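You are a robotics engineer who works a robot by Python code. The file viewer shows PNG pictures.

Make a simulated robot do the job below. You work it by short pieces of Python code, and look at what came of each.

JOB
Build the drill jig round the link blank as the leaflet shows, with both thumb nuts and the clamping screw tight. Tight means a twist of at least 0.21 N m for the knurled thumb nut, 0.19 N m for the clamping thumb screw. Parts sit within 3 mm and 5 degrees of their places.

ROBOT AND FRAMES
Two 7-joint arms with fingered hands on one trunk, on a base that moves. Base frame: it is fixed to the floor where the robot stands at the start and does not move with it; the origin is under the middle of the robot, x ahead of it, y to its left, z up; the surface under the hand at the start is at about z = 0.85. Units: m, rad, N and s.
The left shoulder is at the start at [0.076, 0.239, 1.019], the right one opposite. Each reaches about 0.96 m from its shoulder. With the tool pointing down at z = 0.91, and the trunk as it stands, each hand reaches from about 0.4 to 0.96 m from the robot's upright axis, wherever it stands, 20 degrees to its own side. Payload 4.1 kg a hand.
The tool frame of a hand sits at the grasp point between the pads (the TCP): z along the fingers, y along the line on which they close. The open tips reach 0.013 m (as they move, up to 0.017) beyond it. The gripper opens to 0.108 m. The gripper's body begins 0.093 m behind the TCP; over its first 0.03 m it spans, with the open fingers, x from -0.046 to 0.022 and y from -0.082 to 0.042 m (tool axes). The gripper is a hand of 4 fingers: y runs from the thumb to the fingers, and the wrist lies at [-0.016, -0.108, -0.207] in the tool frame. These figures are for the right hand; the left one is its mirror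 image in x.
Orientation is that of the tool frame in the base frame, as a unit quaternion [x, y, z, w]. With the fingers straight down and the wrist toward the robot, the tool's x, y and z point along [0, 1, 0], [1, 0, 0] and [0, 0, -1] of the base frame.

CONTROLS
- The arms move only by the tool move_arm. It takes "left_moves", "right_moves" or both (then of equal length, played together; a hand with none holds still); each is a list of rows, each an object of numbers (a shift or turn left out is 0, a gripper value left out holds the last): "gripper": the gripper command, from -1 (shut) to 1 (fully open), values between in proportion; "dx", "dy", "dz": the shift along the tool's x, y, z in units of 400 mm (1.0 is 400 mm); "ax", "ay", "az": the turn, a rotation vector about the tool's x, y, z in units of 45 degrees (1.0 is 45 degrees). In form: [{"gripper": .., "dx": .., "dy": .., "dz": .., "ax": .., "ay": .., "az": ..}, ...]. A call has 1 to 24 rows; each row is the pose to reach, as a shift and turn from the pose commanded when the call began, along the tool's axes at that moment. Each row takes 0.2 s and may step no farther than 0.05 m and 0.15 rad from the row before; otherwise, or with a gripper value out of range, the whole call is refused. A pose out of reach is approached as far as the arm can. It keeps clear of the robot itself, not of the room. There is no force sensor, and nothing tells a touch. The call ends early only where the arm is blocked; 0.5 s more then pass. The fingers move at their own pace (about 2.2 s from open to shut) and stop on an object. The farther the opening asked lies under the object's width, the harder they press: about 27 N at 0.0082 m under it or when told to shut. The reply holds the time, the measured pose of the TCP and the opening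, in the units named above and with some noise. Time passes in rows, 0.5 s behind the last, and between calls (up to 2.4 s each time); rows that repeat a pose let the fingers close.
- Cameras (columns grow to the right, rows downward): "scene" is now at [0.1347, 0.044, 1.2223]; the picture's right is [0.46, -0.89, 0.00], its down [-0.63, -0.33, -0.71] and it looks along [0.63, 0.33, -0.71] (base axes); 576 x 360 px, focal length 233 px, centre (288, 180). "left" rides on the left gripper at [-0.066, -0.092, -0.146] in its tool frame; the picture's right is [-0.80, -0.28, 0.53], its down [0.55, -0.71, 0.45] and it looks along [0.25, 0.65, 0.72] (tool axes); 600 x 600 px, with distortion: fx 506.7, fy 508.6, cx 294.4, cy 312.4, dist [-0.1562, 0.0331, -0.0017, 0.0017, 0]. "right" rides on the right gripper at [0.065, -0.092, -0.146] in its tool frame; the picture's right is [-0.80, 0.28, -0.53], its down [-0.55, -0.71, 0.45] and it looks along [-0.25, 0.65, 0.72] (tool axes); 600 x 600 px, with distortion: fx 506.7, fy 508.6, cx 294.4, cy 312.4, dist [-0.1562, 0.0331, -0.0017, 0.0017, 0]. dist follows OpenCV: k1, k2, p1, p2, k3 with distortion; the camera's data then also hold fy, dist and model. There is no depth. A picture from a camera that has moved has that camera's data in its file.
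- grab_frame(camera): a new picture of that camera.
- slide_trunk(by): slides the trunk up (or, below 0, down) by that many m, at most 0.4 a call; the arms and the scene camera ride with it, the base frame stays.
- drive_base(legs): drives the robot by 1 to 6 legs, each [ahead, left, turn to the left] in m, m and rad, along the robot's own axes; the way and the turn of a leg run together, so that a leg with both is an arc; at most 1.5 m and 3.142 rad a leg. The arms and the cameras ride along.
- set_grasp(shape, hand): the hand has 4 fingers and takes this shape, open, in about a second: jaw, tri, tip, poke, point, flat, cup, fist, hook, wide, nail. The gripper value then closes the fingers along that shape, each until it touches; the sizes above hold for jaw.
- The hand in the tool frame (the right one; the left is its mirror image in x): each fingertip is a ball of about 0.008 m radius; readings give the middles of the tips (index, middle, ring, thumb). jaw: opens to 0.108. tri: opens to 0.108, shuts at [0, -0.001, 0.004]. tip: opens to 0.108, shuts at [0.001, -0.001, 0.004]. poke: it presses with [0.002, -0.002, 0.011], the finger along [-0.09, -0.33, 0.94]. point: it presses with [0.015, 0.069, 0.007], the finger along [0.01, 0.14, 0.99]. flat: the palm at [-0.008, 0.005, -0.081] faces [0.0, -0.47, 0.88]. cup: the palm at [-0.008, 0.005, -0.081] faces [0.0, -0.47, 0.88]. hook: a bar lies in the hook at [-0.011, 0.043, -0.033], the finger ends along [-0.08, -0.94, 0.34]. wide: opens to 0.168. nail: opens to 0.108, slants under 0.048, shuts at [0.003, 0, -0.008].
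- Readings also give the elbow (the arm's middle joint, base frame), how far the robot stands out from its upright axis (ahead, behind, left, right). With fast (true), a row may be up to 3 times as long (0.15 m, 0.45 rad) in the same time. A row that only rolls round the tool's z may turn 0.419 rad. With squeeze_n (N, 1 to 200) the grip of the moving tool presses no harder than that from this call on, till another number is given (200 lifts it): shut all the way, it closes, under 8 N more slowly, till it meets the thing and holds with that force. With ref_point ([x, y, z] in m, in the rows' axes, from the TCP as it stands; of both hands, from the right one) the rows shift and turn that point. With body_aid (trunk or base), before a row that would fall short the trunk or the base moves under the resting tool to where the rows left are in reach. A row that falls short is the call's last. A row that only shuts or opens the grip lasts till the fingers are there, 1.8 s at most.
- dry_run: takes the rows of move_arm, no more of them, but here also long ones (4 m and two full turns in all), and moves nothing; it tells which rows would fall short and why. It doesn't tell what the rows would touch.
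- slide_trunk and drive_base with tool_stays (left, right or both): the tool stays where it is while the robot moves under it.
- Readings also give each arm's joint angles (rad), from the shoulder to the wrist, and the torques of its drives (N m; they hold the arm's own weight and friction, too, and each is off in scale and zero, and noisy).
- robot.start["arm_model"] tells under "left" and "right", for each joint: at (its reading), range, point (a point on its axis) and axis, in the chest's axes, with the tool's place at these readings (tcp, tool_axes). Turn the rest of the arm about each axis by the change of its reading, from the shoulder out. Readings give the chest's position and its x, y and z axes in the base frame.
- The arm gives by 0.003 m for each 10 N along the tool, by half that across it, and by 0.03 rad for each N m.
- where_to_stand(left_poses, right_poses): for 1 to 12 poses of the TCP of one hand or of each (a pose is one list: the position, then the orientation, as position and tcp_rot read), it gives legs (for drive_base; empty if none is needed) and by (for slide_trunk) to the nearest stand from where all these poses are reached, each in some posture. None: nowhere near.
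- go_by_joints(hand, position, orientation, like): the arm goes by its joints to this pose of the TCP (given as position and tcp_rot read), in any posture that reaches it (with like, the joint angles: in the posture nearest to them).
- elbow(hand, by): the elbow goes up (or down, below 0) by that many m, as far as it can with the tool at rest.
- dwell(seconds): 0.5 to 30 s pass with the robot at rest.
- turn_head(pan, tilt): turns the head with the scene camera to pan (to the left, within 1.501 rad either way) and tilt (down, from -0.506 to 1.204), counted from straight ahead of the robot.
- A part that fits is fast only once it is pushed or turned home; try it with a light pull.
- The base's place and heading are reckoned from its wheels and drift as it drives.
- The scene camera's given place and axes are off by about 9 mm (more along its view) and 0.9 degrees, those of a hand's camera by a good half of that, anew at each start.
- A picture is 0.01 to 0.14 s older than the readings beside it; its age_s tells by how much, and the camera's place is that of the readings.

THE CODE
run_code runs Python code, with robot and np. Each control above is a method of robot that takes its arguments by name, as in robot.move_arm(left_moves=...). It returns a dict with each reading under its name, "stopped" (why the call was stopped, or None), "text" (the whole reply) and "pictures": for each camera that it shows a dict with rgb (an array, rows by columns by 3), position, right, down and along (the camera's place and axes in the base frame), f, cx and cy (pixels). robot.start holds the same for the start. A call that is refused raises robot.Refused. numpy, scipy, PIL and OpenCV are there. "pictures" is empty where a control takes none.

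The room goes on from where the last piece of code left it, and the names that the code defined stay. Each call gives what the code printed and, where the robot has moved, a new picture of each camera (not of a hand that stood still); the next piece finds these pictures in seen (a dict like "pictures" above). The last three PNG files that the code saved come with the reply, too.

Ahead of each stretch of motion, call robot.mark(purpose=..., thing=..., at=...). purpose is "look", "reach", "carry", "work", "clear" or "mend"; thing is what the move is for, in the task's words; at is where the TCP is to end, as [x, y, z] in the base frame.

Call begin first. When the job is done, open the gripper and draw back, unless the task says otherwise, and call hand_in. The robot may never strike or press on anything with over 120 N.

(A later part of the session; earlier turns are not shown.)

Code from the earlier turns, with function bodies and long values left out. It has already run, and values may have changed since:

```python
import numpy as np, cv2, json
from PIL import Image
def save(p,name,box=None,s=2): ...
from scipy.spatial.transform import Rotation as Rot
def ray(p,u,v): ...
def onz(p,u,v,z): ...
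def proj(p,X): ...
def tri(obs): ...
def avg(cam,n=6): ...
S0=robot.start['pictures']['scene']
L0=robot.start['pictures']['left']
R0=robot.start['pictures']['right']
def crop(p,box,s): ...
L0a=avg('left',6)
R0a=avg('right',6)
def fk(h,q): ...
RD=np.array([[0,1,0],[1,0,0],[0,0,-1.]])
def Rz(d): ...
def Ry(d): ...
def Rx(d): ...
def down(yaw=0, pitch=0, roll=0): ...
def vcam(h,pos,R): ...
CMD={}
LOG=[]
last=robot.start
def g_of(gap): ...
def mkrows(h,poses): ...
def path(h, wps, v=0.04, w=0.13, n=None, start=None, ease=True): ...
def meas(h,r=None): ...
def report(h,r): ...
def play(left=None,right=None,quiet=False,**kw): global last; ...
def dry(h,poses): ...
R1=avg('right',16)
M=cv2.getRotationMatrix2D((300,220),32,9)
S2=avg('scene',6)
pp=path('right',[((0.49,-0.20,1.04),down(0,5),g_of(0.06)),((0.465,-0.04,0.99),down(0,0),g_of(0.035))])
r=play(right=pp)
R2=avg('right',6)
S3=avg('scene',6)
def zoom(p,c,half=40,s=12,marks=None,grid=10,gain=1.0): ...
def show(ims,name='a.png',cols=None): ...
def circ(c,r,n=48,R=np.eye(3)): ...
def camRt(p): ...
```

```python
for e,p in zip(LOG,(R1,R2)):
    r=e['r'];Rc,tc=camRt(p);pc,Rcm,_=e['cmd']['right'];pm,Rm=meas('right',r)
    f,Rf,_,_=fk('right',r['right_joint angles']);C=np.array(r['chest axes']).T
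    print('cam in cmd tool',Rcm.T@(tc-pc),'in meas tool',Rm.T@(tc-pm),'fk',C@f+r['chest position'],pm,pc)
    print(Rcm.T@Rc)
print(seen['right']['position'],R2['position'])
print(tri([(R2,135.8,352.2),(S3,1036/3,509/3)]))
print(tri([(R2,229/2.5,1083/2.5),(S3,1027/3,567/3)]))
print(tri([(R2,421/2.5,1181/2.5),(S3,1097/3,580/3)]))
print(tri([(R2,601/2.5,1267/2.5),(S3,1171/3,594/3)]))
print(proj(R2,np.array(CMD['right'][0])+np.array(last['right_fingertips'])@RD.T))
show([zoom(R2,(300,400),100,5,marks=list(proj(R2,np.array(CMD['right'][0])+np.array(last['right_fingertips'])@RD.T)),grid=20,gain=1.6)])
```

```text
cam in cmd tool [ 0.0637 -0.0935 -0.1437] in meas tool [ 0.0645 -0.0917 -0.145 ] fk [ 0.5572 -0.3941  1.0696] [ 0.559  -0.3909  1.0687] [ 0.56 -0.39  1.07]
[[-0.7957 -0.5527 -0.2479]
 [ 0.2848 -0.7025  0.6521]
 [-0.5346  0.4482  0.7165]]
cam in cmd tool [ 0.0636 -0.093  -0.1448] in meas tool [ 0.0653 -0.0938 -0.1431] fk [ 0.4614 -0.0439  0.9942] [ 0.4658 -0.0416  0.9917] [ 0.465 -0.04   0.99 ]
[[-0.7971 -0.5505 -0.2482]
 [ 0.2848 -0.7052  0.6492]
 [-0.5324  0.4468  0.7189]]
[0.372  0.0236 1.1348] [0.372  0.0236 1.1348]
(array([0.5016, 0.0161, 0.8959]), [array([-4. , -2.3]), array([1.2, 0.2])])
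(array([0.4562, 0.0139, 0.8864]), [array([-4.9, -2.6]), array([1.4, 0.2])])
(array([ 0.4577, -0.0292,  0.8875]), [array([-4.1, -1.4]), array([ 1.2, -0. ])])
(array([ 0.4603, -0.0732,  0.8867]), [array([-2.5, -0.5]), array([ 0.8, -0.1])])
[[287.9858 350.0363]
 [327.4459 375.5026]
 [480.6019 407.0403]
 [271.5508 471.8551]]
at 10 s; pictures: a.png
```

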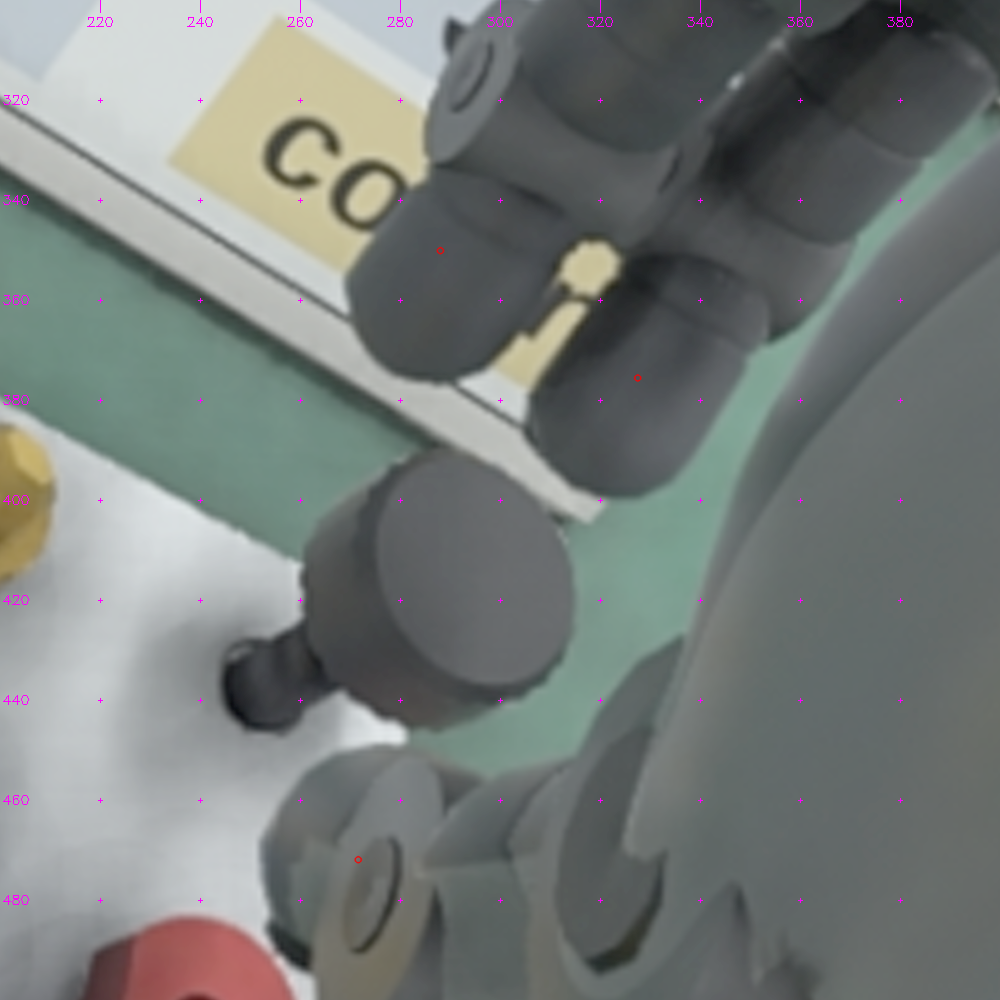

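```python
PICS={'L0':L0a,'R0':R0a,'R1':R1,'R2':R2,'S0':S0,'S2':S2,'S3':S3}
def snap(name,cam,n=6):
    p=avg(cam,n);p['cam']=cam;p['r']=last
    if cam in CMD: p['cmd']=list(CMD[cam])
    PICS[name]=p;return p
pp=path('right',[((0.50,0.016,0.935),down(25),g_of(0.026))])
r=play(right=pp);print(r['right_fingertips'])
R3=snap('R3','right');save(R3,'a.png',None,2.5)
```

```text
right t 12.4 pos [0.501  0.0136 0.9359] err mm [ 1.  -2.4  0.9] rot err deg [-0.   0.2  0.2] gap 0.0261 
   q [1.641, 0.815, -1.087, 2.026, -1.861, 1.431, -1.988] tau [21.73, 8.16, 14.83, -2.83, 0.02, -0.78, 0.28] stopped None
[[0.0088, 0.0209, 0.0036], [-0.0083, 0.0214, 0.0041], [-0.0276, -0.0075, -0.0598], [-0.0009, -0.0217, 0.0027]]
at 12 s; pictures: scene, right, a.png
```

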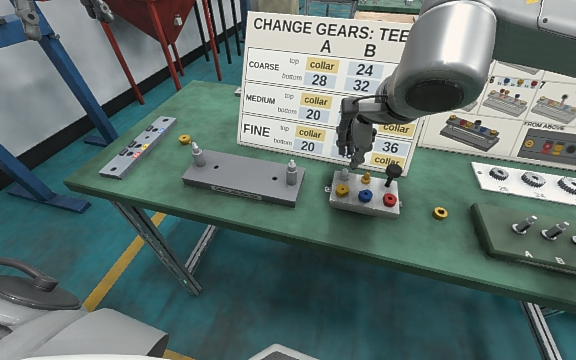

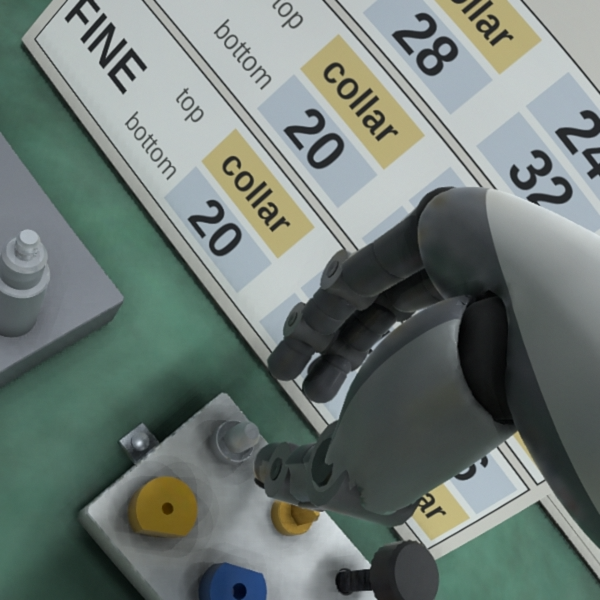

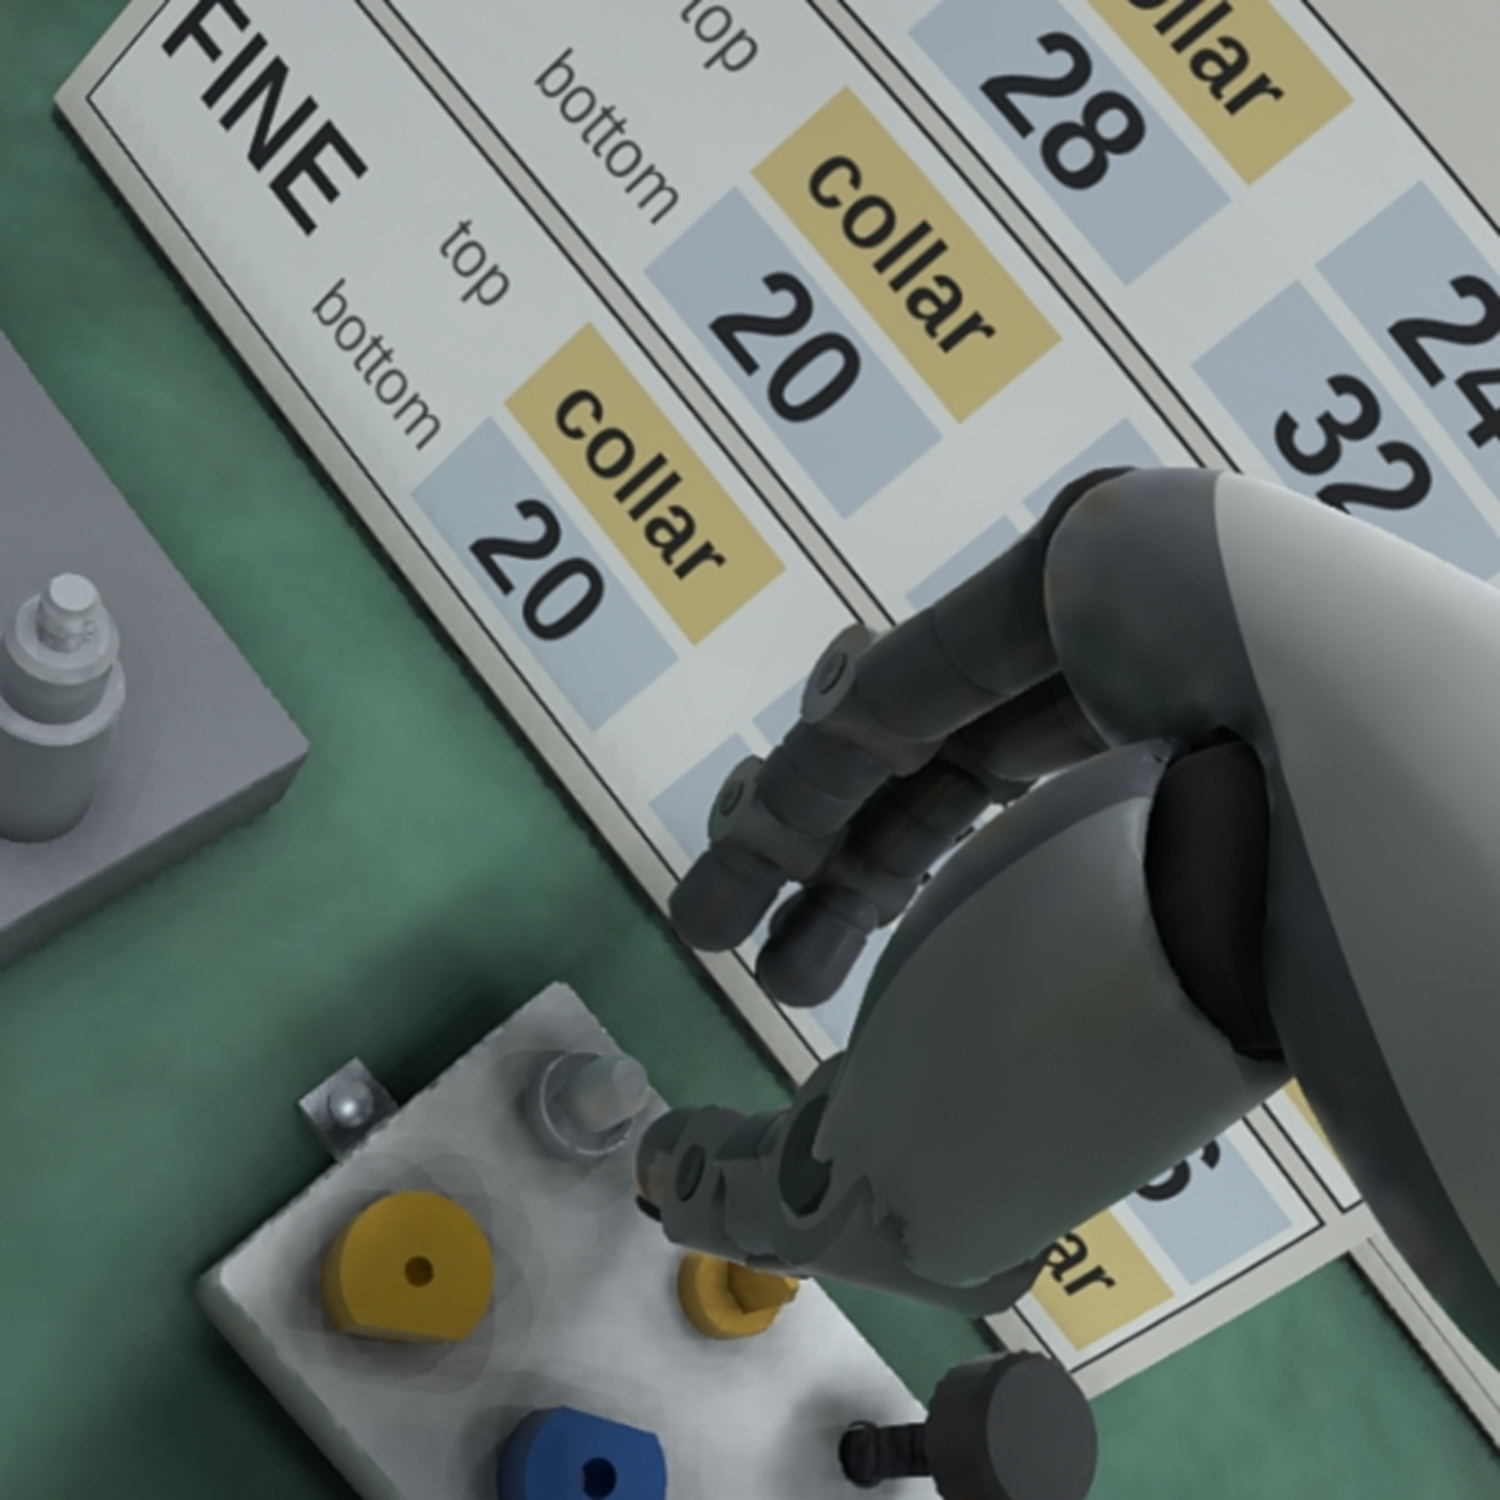

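```python
from scipy.optimize import least_squares
from scipy.sparse import lil_matrix
for k,c,r_ in (('L0','left',robot.start),('R0','right',robot.start),('R1','right',LOG[0]['r']),('R2','right',LOG[1]['r']),('S0','scene',robot.start),('S2','scene',LOG[0]['r']),('S3','scene',LOG[1]['r'])):
    PICS[k]['cam']=c;PICS[k]['r']=r_
EXT={c:np.zeros(6) for c in ('left','right','scene')}; DP={}
def cor(name,ext=None,dp=None):
    p=PICS[name] if isinstance(name,str) else name
    e=(EXT[p['cam']] if ext is None else ext)+((DP.get(name,0) if isinstance(name,str) else 0) if dp is None else dp)
    R,t=camRt(p);U,_,V=np.linalg.svd(R);R=U@V
    q=dict(p);q['position']=t+R@e[3:];M=R@Rot.from_rotvec(e[:3]).as_matrix();q['right'],q['down'],q['along']=M.T;return q
def handmask(cam):
    m=np.full((600,600),255,np.uint8)
    if cam=='scene': return np.full((360,576),255,np.uint8)
    poly=np.array([[225,600],[235,440],[255,350],[290,270],[325,230],[410,195],[430,175],[520,178],[600,200],[600,600]])
    if cam=='left': poly[:,0]=590-poly[:,0];poly[-2:,0]=0
    cv2.fillPoly(m,[poly.astype(np.int32)],0);return m
def ortho(p,O,A,B,W,H,res):
    gu,gv=np.meshgrid(np.arange(W)*res,np.arange(H)*res)
    X=O+gu.reshape(-1,1)*A+gv.reshape(-1,1)*B
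    uv=proj(p,X).astype(np.float32);d=(X-p['position']);z=d@p['along'];bad=z/np.linalg.norm(d,axis=1)<0.55;uv[bad]=-100
    uv=uv.reshape(H,W,2)
    return cv2.remap(p['rgb'],uv[...,0],uv[...,1],cv2.INTER_CUBIC),cv2.remap(handmask(p['cam']),uv[...,0],uv[...,1],cv2.INTER_NEAREST),uv
SO=np.array([0.70,0.298,1.11]);SA=np.array([0,-1.,0]);SB=np.array([-0.125,0,-0.26]);SB/=np.linalg.norm(SB)
ims=[ortho(cor(k),SO,SA,SB,840,580,0.0005) for k in ('R0','R2','R3','S3')]
show([i[0]*(i[1][...,None]>0) for i in ims],cols=2)
```

```text
at 12 s; pictures: a.png
```

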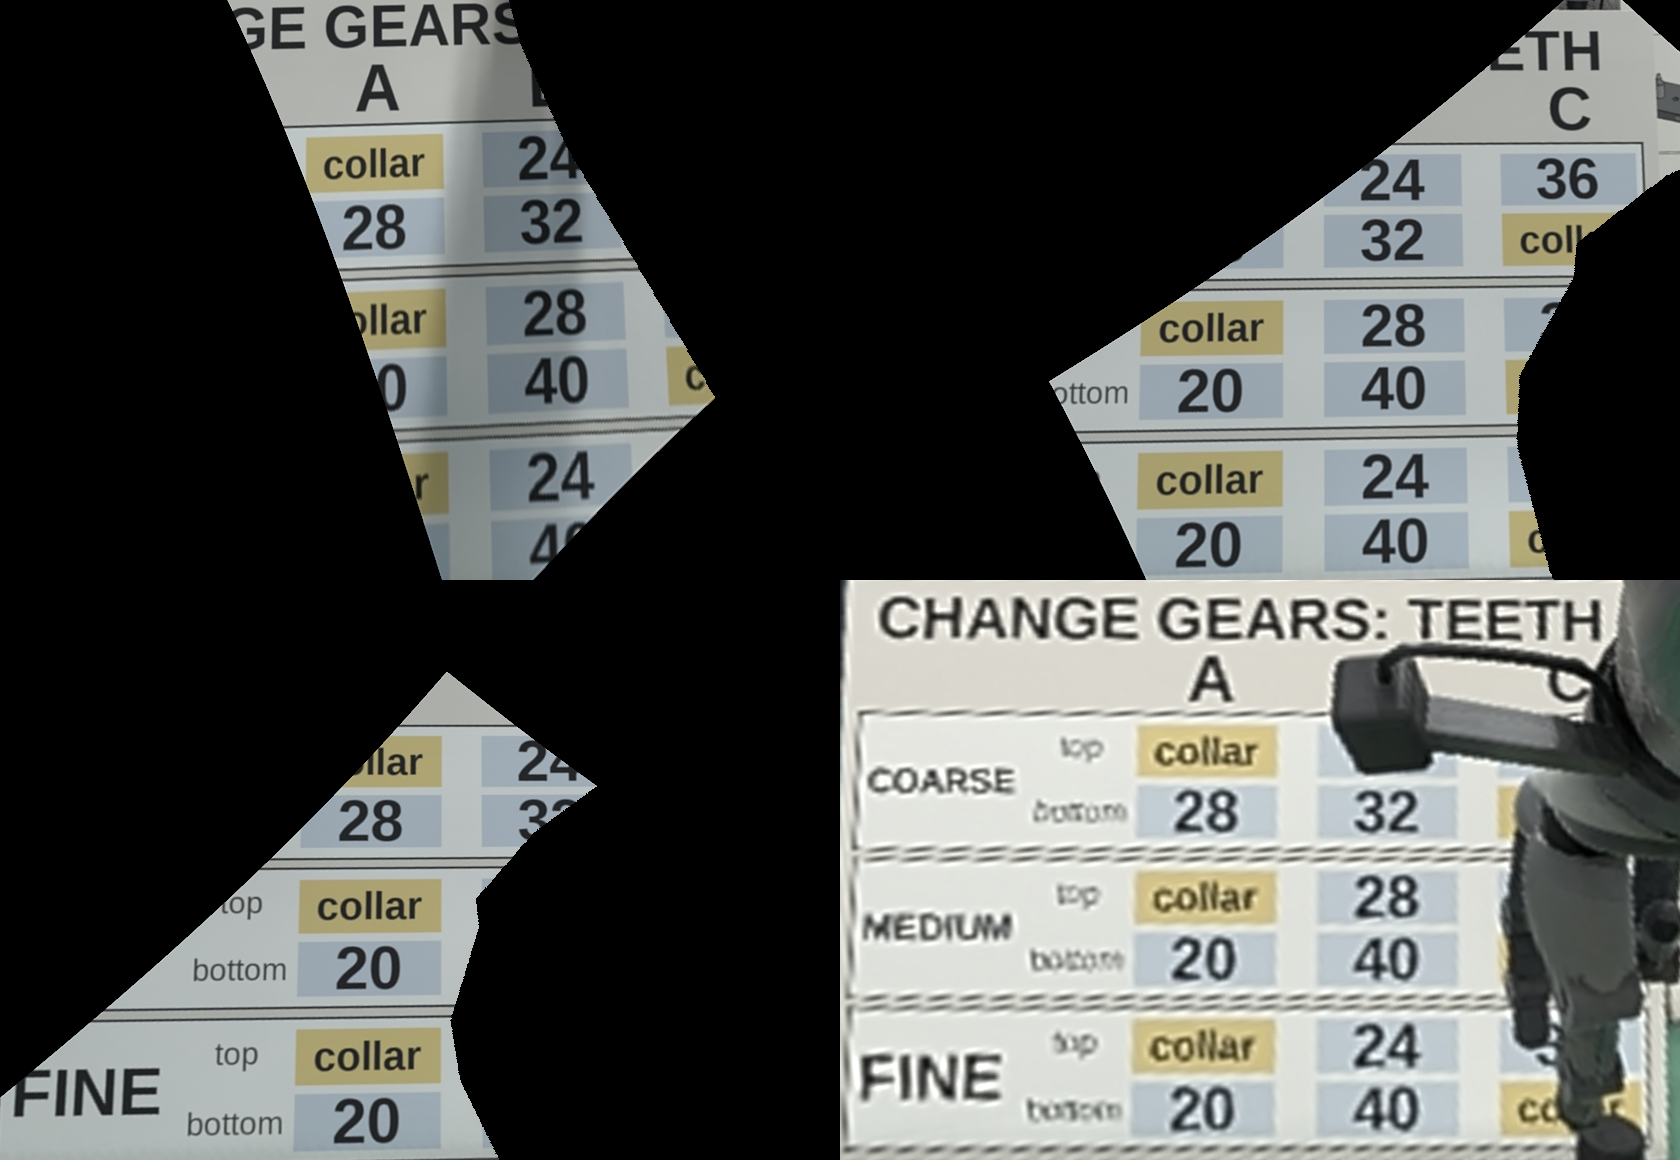

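```python
OBS={}   # (pic,point)->(u,v,sigma)
PT={}
def ob(pic,pt,u,v,s=0.5): OBS[(pic,pt)]=(u,v,s)
LMC={f'sg{c}{j}':(x,y) for c,x in zip('ABC',(368,552,728)) for j,y in enumerate((178,240,326,390,477,544))}
LMC.update(sgFINE=(85,512),sgtop2=(238,477),sgbot2=(238,544),sgbot1=(238,390),sgtop1=(238,322),sgtop0=(240,170),sgbot0=(240,235),sgMED=(85,350),sgCOA=(100,203),sgAA=(372,100),sgCC=(728,108),sgBB=(552,103),sgH1=(120,40),sgH2=(240,40),sgH3=(400,40),sgH4=(700,45))
TPL={}
def gray(im):
    g=cv2.cvtColor(im,cv2.COLOR_RGB2GRAY).astype(np.float32);return g/(cv2.GaussianBlur(g,(0,0),25)+1)
def sign_match(name,rad=22,maketpl=True,excl=None):
    p=cor(name);im,m,uv=ortho(p,SO,SA,SB,840,600,0.0005);g=gray(im);n=0;hw,hh=46,26
    for k,(x,y) in LMC.items():
        OBS.pop((name,k),None)
        if k not in TPL:
            if maketpl and p['cam']!='scene' and y-hh>=0 and m[y-hh:y+hh+1,x-hw:x+hw+1].min()>0:
                TPL[k]=g[y-hh:y+hh+1,x-hw:x+hw+1].copy()
            else: continue
        x0,y0=max(0,x-hw-rad),max(0,y-hh-rad);T=TPL[k]
        if p['cam']=='scene': T=cv2.GaussianBlur(T,(0,0),2)
        c=cv2.matchTemplate(g[y0:y+hh+rad+1,x0:x+hw+rad+1],T,cv2.TM_CCOEFF_NORMED)
        j,i=np.unravel_index(c.argmax(),c.shape)
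        if c[j,i]<0.87 or j in(0,c.shape[0]-1) or i in (0,c.shape[1]-1): continue
        if (m[y0+j:y0+j+2*hh+1,x0+i:x0+i+2*hw+1]>0).mean()<0.97: continue
        di=0.5*(c[j,i-1]-c[j,i+1])/(c[j,i-1]-2*c[j,i]+c[j,i+1]);dj=0.5*(c[j-1,i]-c[j+1,i])/(c[j-1,i]-2*c[j,i]+c[j+1,i])
        X=SO+(x0+i+di+hw)*0.0005*SA+(y0+j+dj+hh)*0.0005*SB
        u,v=proj(p,X);ob(name,k,u,v,0.35);PT.setdefault(k,X);n+=1
    return n
for k in ('R3','R2','R0','R3','R2','S3','S0','S2'): print(k,sign_match(k))
FOBS=[]  # (pic, tool-frame point, u, v)
MOUNT={'right':np.array([0.065,-0.092,-0.146]),'left':np.array([-0.066,-0.092,-0.146])}
_m=np.array([[-0.7970,-0.5505,-0.2484],[0.2845,-0.7052,0.6495],[-0.5328,0.4469,0.7186]]);U,_,V=np.linalg.svd(_m);_m=U@V
MROT={'right':_m,'left':np.diag([-1,1,1])@_m@np.diag([-1,1,1])}
def toolcam(h,ext=None):
    p=dict(L0 if h=='left' else R0);p['cam']=h;p['position']=MOUNT[h];p['right'],p['down'],p['along']=MROT[h].T;return cor(p,ext=ext)
def tcp_of(name,dp=None):
    # tool pose that belongs to a picture (with its own pose correction)
    p=PICS[name];q=cor(name,ext=np.zeros(6),dp=dp);R,t=camRt(q);Rt=R@MROT[p['cam']].T;return t-Rt@MOUNT[p['cam']],Rt
ZPRIOR={}
def BA(verbose=True):
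    from collections import Counter
    cnt=Counter(k[1] for k in OBS);pts=[k for k in cnt if cnt[k]>1 or k in ZPRIOR];pics=sorted({k[0] for k in OBS if k[1] in pts})
    for k in pts:
        if k not in PT:
            o=[(cor(a),*OBS[(a,b)][:2]) for a,b in OBS if b==k];PT[k]=tri(o)[0] if k not in ZPRIOR else onz(*o[0],ZPRIOR[k][0])
    cams=['left','right','scene'];ip={k:18+6*len(pics)+3*i for i,k in enumerate(pts)}
    x0=np.concatenate([EXT[c] for c in cams]+[DP.get(k,np.zeros(6)) for k in pics]+[PT[k] for k in pts])
    by={a:[b for (a_,b) in OBS if a_==a and b in ip] for a in pics}
    UV={a:np.array([OBS[(a,b)] for b in by[a]]) for a in pics};IX={a:np.array([[ip[b]+j for j in range(3)] for b in by[a]]) for a in pics}
    sE={'left':[0.006]*3+[0.003]*3,'right':[0.006]*3+[0.003]*3,'scene':[0.01]*3+[0.006]*3}
    def f(x,parts=False):
        out=[];R={}
        for i,c in enumerate(cams): out.append(x[6*i:6*i+6]/sE[c])
        for i,a in enumerate(pics):
            c=PICS[a]['cam'];d=x[18+6*i:24+6*i];out.append(d/([0.0015]*3+[0.0005]*3))
            e=proj(cor(a,x[6*cams.index(c):6*cams.index(c)+6],d),x[IX[a]]).reshape(-1,2)-UV[a][:,:2];R[a]=e
            e=(e/UV[a][:,2:]).ravel();out.append(e/(1+(e/3)**2)**0.25)
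        for c,X,u,v,s in FOBS:
            e=proj(toolcam(c,x[6*cams.index(c):6*cams.index(c)+6]),X)-[u,v];out.append(e/s);R.setdefault('f',[]).append(e)
        for k,(z,s) in ZPRIOR.items():
            if k in ip: out.append([(x[ip[k]+2]-z)/s])
        return R if parts else np.concatenate(out)
    s=least_squares(f,x0,x_scale=1e-3,max_nfev=25);x=s.x
    for i,c in enumerate(cams): EXT[c]=x[6*i:6*i+6]
    for i,a in enumerate(pics): DP[a]=x[18+6*i:24+6*i]
    for k in pts: PT[k]=x[ip[k]:ip[k]+3]
    global SD
    sd=np.sqrt(np.diag(np.linalg.inv(s.jac.T@s.jac)));SD={k:sd[ip[k]:ip[k]+3] for k in pts}
    if verbose:
        R=f(x,True)
        for i,c in enumerate(cams): print(c,'ext',np.round(EXT[c]*1e3,1),'sd',np.round(sd[6*i:6*i+6]*1e3,1))
        for a in pics[-30:]: print(a,len(by[a]),'rms %.2f'%np.sqrt((R[a]**2).mean()),'dp',np.round(DP[a]*1e3,1),[(b,np.round(e,1)) for b,e in zip(by[a],R[a]) if np.abs(e).max()>1.5])
        if 'f' in R: print('fingers',np.round(R['f'],1).tolist())
        for k in pts:
            if not k.startswith('sg'): print(k,PT[k],np.round(SD[k]*1e3,1))
BA()
show([zoom(R3,(238,438),30,12,gain=1.4),zoom(R3,(165,508),30,12),zoom(R3,(25,250),30,12),zoom(R3,(300,375),45,8,gain=1.6)],cols=2)
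```

```text
R3 8
R2 10
R0 6
R3 8
R2 10
S3 13
S0 15
S2 10
left ext [0. 0. 0. 0. 0. 0.] sd [6. 6. 6. 3. 3. 3.]
right ext [ 0.1  0.4  6.1 -0.6  1.5 -3. ] sd [4.7 4.4 2.9 2.3 2.  2.2]
scene ext [-2.2  2.1 -4.4  0.6  7.2 -6.6] sd [3.9 3.9 2.6 2.  2.8 2. ]
R0 5 rms 0.01 dp [ 0.5 -0.4  0.2 -0.2 -0.2 -0. ] []
R2 10 rms 0.03 dp [ 0.1  1.   0.4  0.4  0.  -0.2] []
R3 6 rms 0.03 dp [-0.6 -0.5 -0.3 -0.2  0.2  0.1] []
S0 15 rms 0.05 dp [ 0.3  0.5  0.3  0.1 -0.  -0. ] []
S2 10 rms 0.08 dp [-1.  -0.7 -0.4 -0.2  0.2  0. ] []
S3 13 rms 0.04 dp [ 0.7  0.2  0.   0.  -0.1 -0. ] []
at 12 s; pictures: a.png
```

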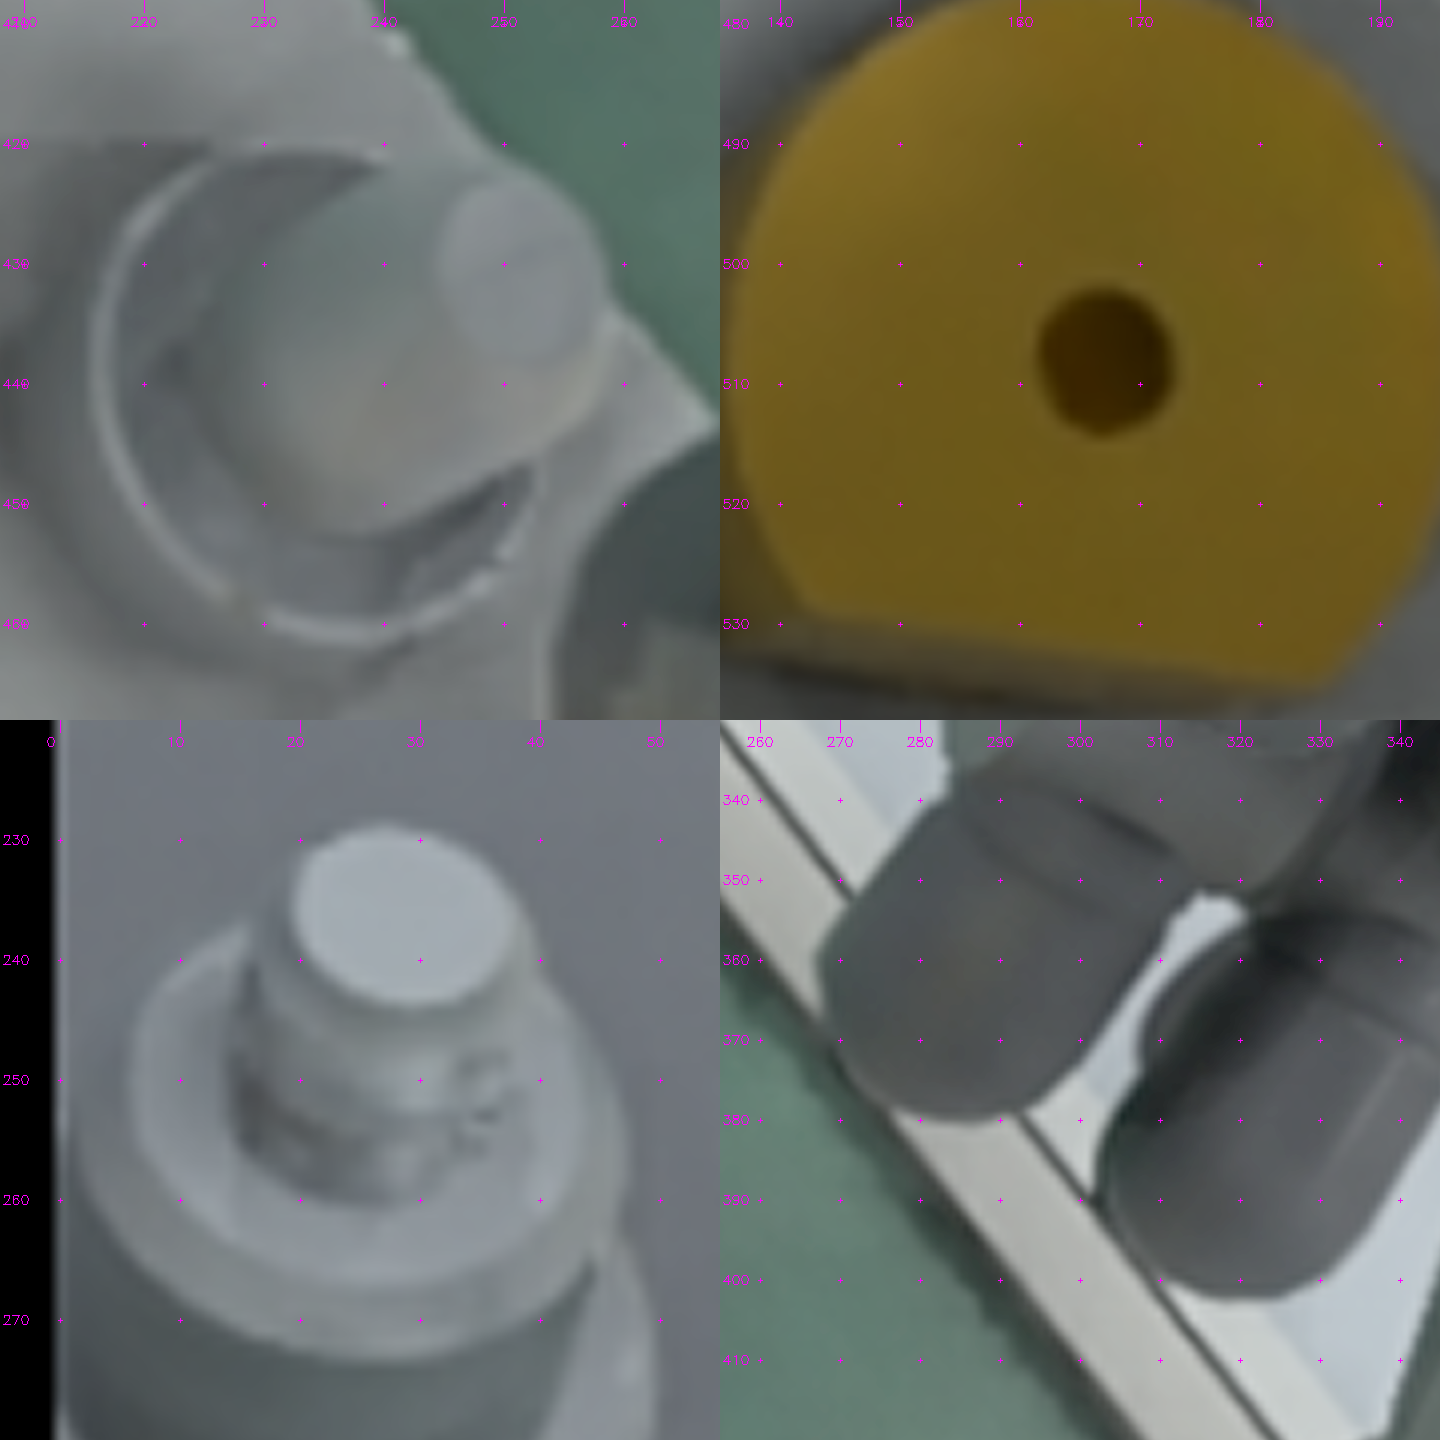

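```python
from scipy.ndimage import map_coordinates, gaussian_filter
def efit(name,c,r0,r1,sign=1,ch=None,ang=(0,360),sig=0.7):
    # ellipse through the strongest radial edge; sign=+1: dark inside
    p=PICS[name];im=p['rgb'].astype(float);g=im.mean(2) if ch is None else im@np.array(ch,float);g=gaussian_filter(g,sig)
    c=np.array(c,float)
    for it in range(3):
        th=np.radians(np.arange(ang[0],ang[1],6));rr=np.arange(r0,r1,0.1);P=[]
        for t in th:
            pr=map_coordinates(g,[c[1]+rr*np.sin(t),c[0]+rr*np.cos(t)],order=3,mode='nearest',prefilter=False);d=sign*np.gradient(pr);i=d.argmax()
            P.append(c+rr[i]*np.array([np.cos(t),np.sin(t)]))
        P=np.array(P,np.float32);Q=P
        for j in range(3):
            (x,y),(a,b),an=cv2.fitEllipse(Q);cs,sn=np.cos(np.radians(an)),np.sin(np.radians(an));D=P-[x,y]
            e=(np.hypot((D[:,0]*cs+D[:,1]*sn)/(a/2),(-D[:,0]*sn+D[:,1]*cs)/(b/2))-1)*(a+b)/4
            Q=P[np.abs(e)<=max(0.35,np.percentile(np.abs(e),70))]
        c=np.array([x,y])
    return c,(a,b,an),P
def obe(name,pt,c,r0,r1,sign=1,s=0.4,**k):
    c,e,P=efit(name,c,r0,r1,sign,**k);print(name,pt,np.round(c,2),np.round(e,1));ob(name,pt,*c,s);return c
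obe('R2','bY',(91.6,433),2,9);obe('R2','bB',(168.4,472.4),3,10);obe('R2','bR',(240.4,506.8),3,11)
obe('R3','bY',(167,508),3,10);obe('R3','bB',(239.5,590.5),3,9.5,s=0.8)
obe('R2','pinR',(135.8,352.2),3,9,-1);ob('R3','pinR',251.3,430.6,0.6)
obe('R3','postR',(28.4,236.3),4,12,-1)
obe('S3','bY',(342.3,189),0.3,3.5,s=0.4);obe('S3','bR',(390.3,198),0.3,3.5,s=0.4)
ft=np.array(PICS['R3']['r']['right_fingertips']);f2=np.array(PICS['R2']['r']['right_fingertips'])
FOBS+= [('right',ft[0],286,361,3),('right',ft[1],320.3,383.8,3),('right',f2[0],288,357.5,3),('right',f2[1],325,381,3)]
BA()
show([zoom(S3,(292,168),16,24,grid=5),zoom(S3,(197,152),16,24,grid=5),zoom(S3,(275,178),16,24,grid=5),zoom(S3,(216,167),16,24,grid=5)],cols=2)
```

```text
R2 bY [ 91.25 433.05] [  8.8   9.1 104.8]
R2 bB [168.76 471.72] [ 10.2  12.2 151.3]
R2 bR [239.91 506.32] [ 12.7  14.7 166.7]
R3 bY [167.09 508.13] [ 11.1  12.  164.6]
R3 bB [238.96 590.67] [ 13.9  16.1 175.4]
R2 pinR [136.21 351.05] [13.4 13.5 21. ]
R3 postR [ 28.58 236.35] [ 14.3  18.7 104.1]
S3 bY [342.24 188.48] [  2.2   2.4 103.1]
S3 bR [390.27 196.2 ] [  6.    6.5 111.3]
left ext [0. 0. 0. 0. 0. 0.] sd [6. 6. 6. 3. 3. 3.]
right ext [ 0.5 -1.1  5.9  0.8 -0.7 -3.9] sd [4.4 3.7 2.6 0.9 1.1 1.9]
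scene ext [-0.7  1.8 -4.   0.1  5.8 -7.4] sd [3.7 3.2 2.3 1.8 2.2 1.7]
R0 5 rms 0.02 dp [ 0.6 -0.6  0.2 -0.2 -0.2 -0. ] []
R2 14 rms 0.05 dp [ 0.1  0.6 -0.1  0.4  0.1 -0.3] []
R3 9 rms 0.07 dp [-1.  -0.1  0.2 -0.2  0.3  0.2] []
S0 15 rms 0.05 dp [ 0.5  0.8  0.   0.2 -0.1 -0. ] []
S2 10 rms 0.08 dp [-1.3 -0.9 -0.3 -0.2  0.2 -0. ] []
S3 15 rms 0.14 dp [ 0.8  0.2  0.2  0.  -0.1  0. ] []
fingers [[0.2, -0.0], [-0.3, -1.2], [-0.8, -1.1], [1.0, -0.0]]
bY [0.4589 0.0119 0.878 ] [1.7 0.8 3.1]
bB [ 0.4612 -0.0331  0.8784] [2.3 1.4 5.1]
bR [ 0.4618 -0.0763  0.8823] [1.8 1.3 3.1]
pinR [0.5091 0.0143 0.885 ] [3.1 0.8 5.1]
at 12 s; pictures: a.png
```

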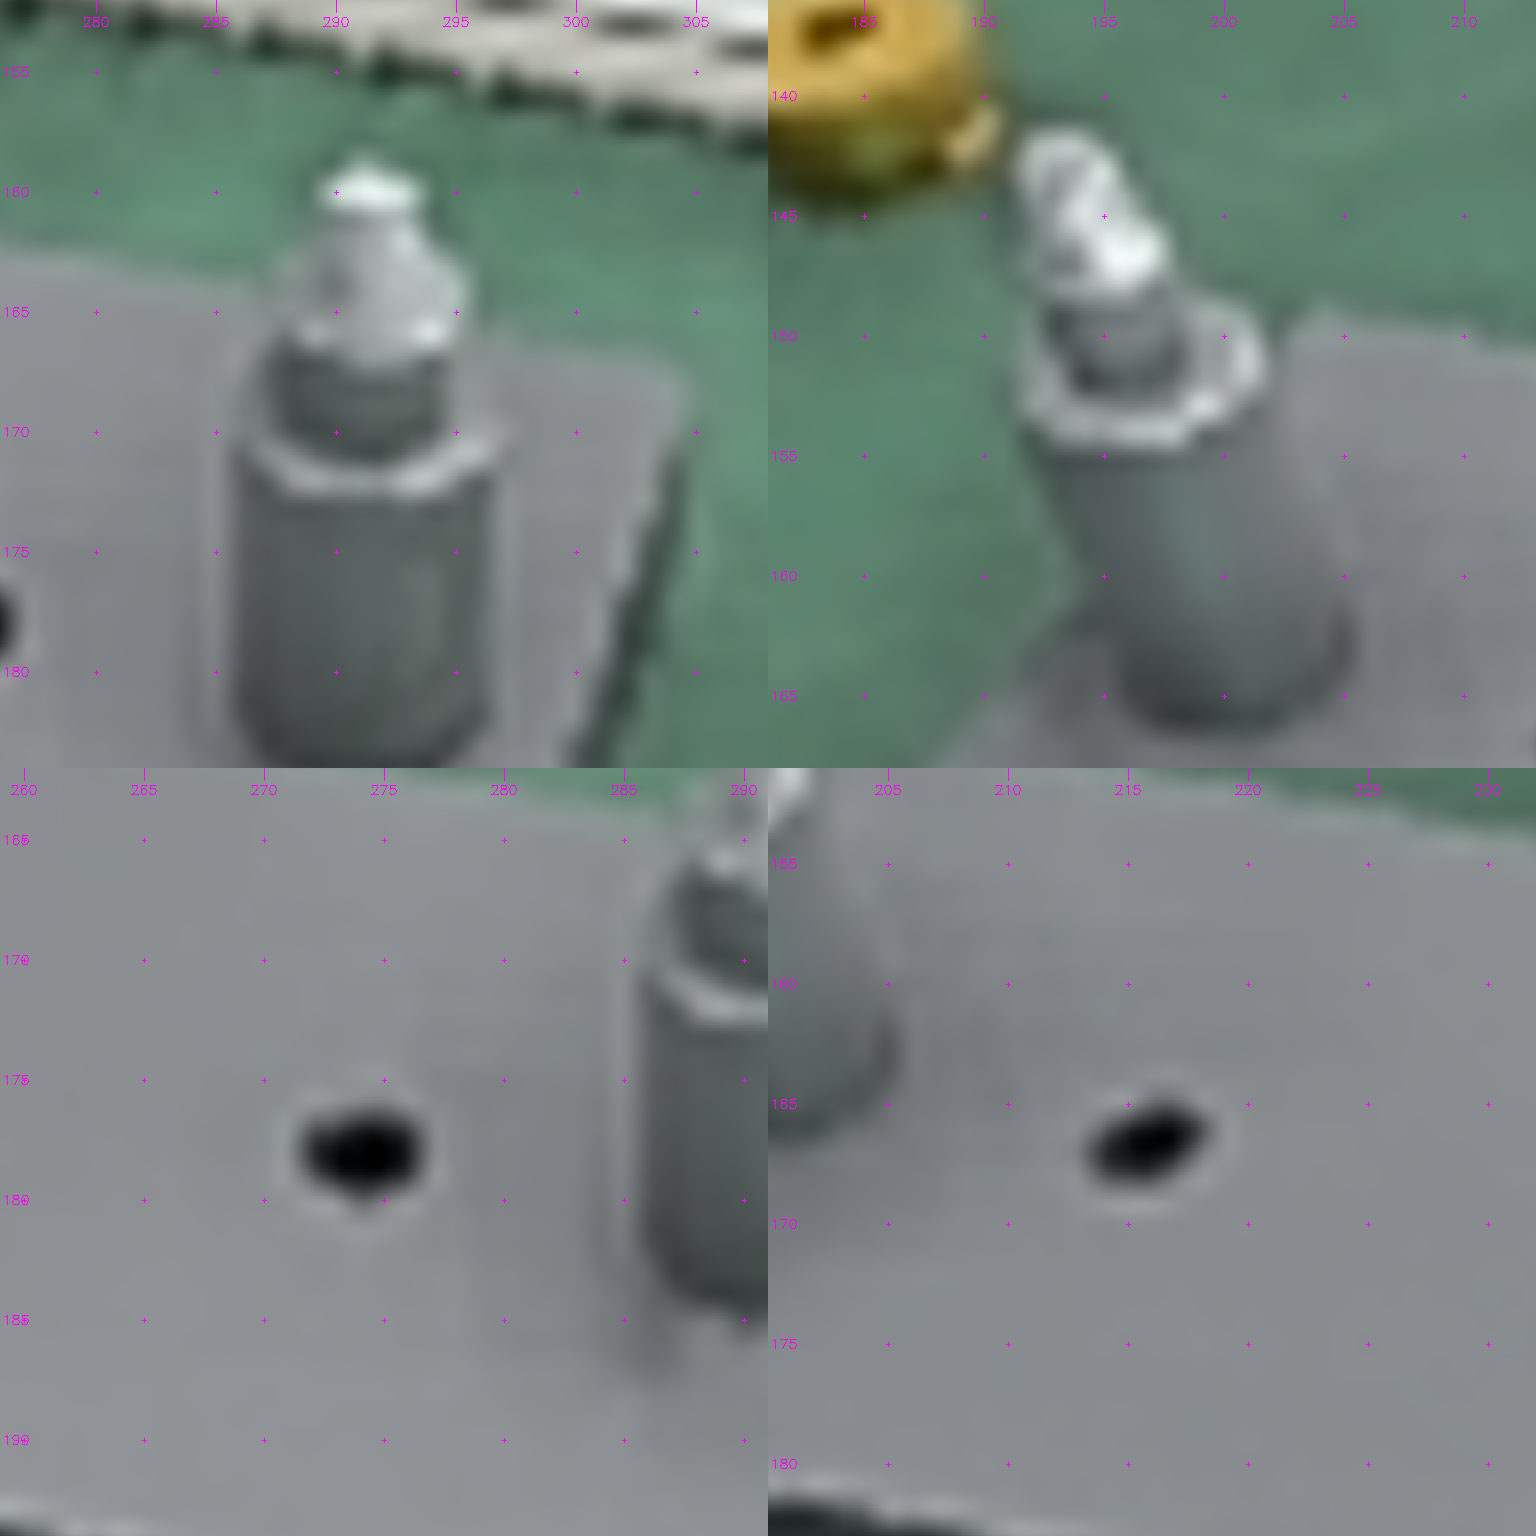

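```python
ob('S3','postR',291.4,159.9,0.4);ob('S3','postL',193.2,142.6,0.5);ob('S3','hR',274.1,178.1,0.3);ob('S3','hL',215.7,166.7,0.3)
OBS.pop(('S3','bR'))
ims=[]
for k in ('S0','S2','S3'):
    p=cor(k);m=[proj(p,PT[q]) for q in ('bY','bB','bR','pinR')]
    c=np.mean(m,0);ims.append(zoom(p,c,42,11,marks=m,grid=5))
show(ims,cols=2)
```

```text
at 12 s; pictures: a.png
```

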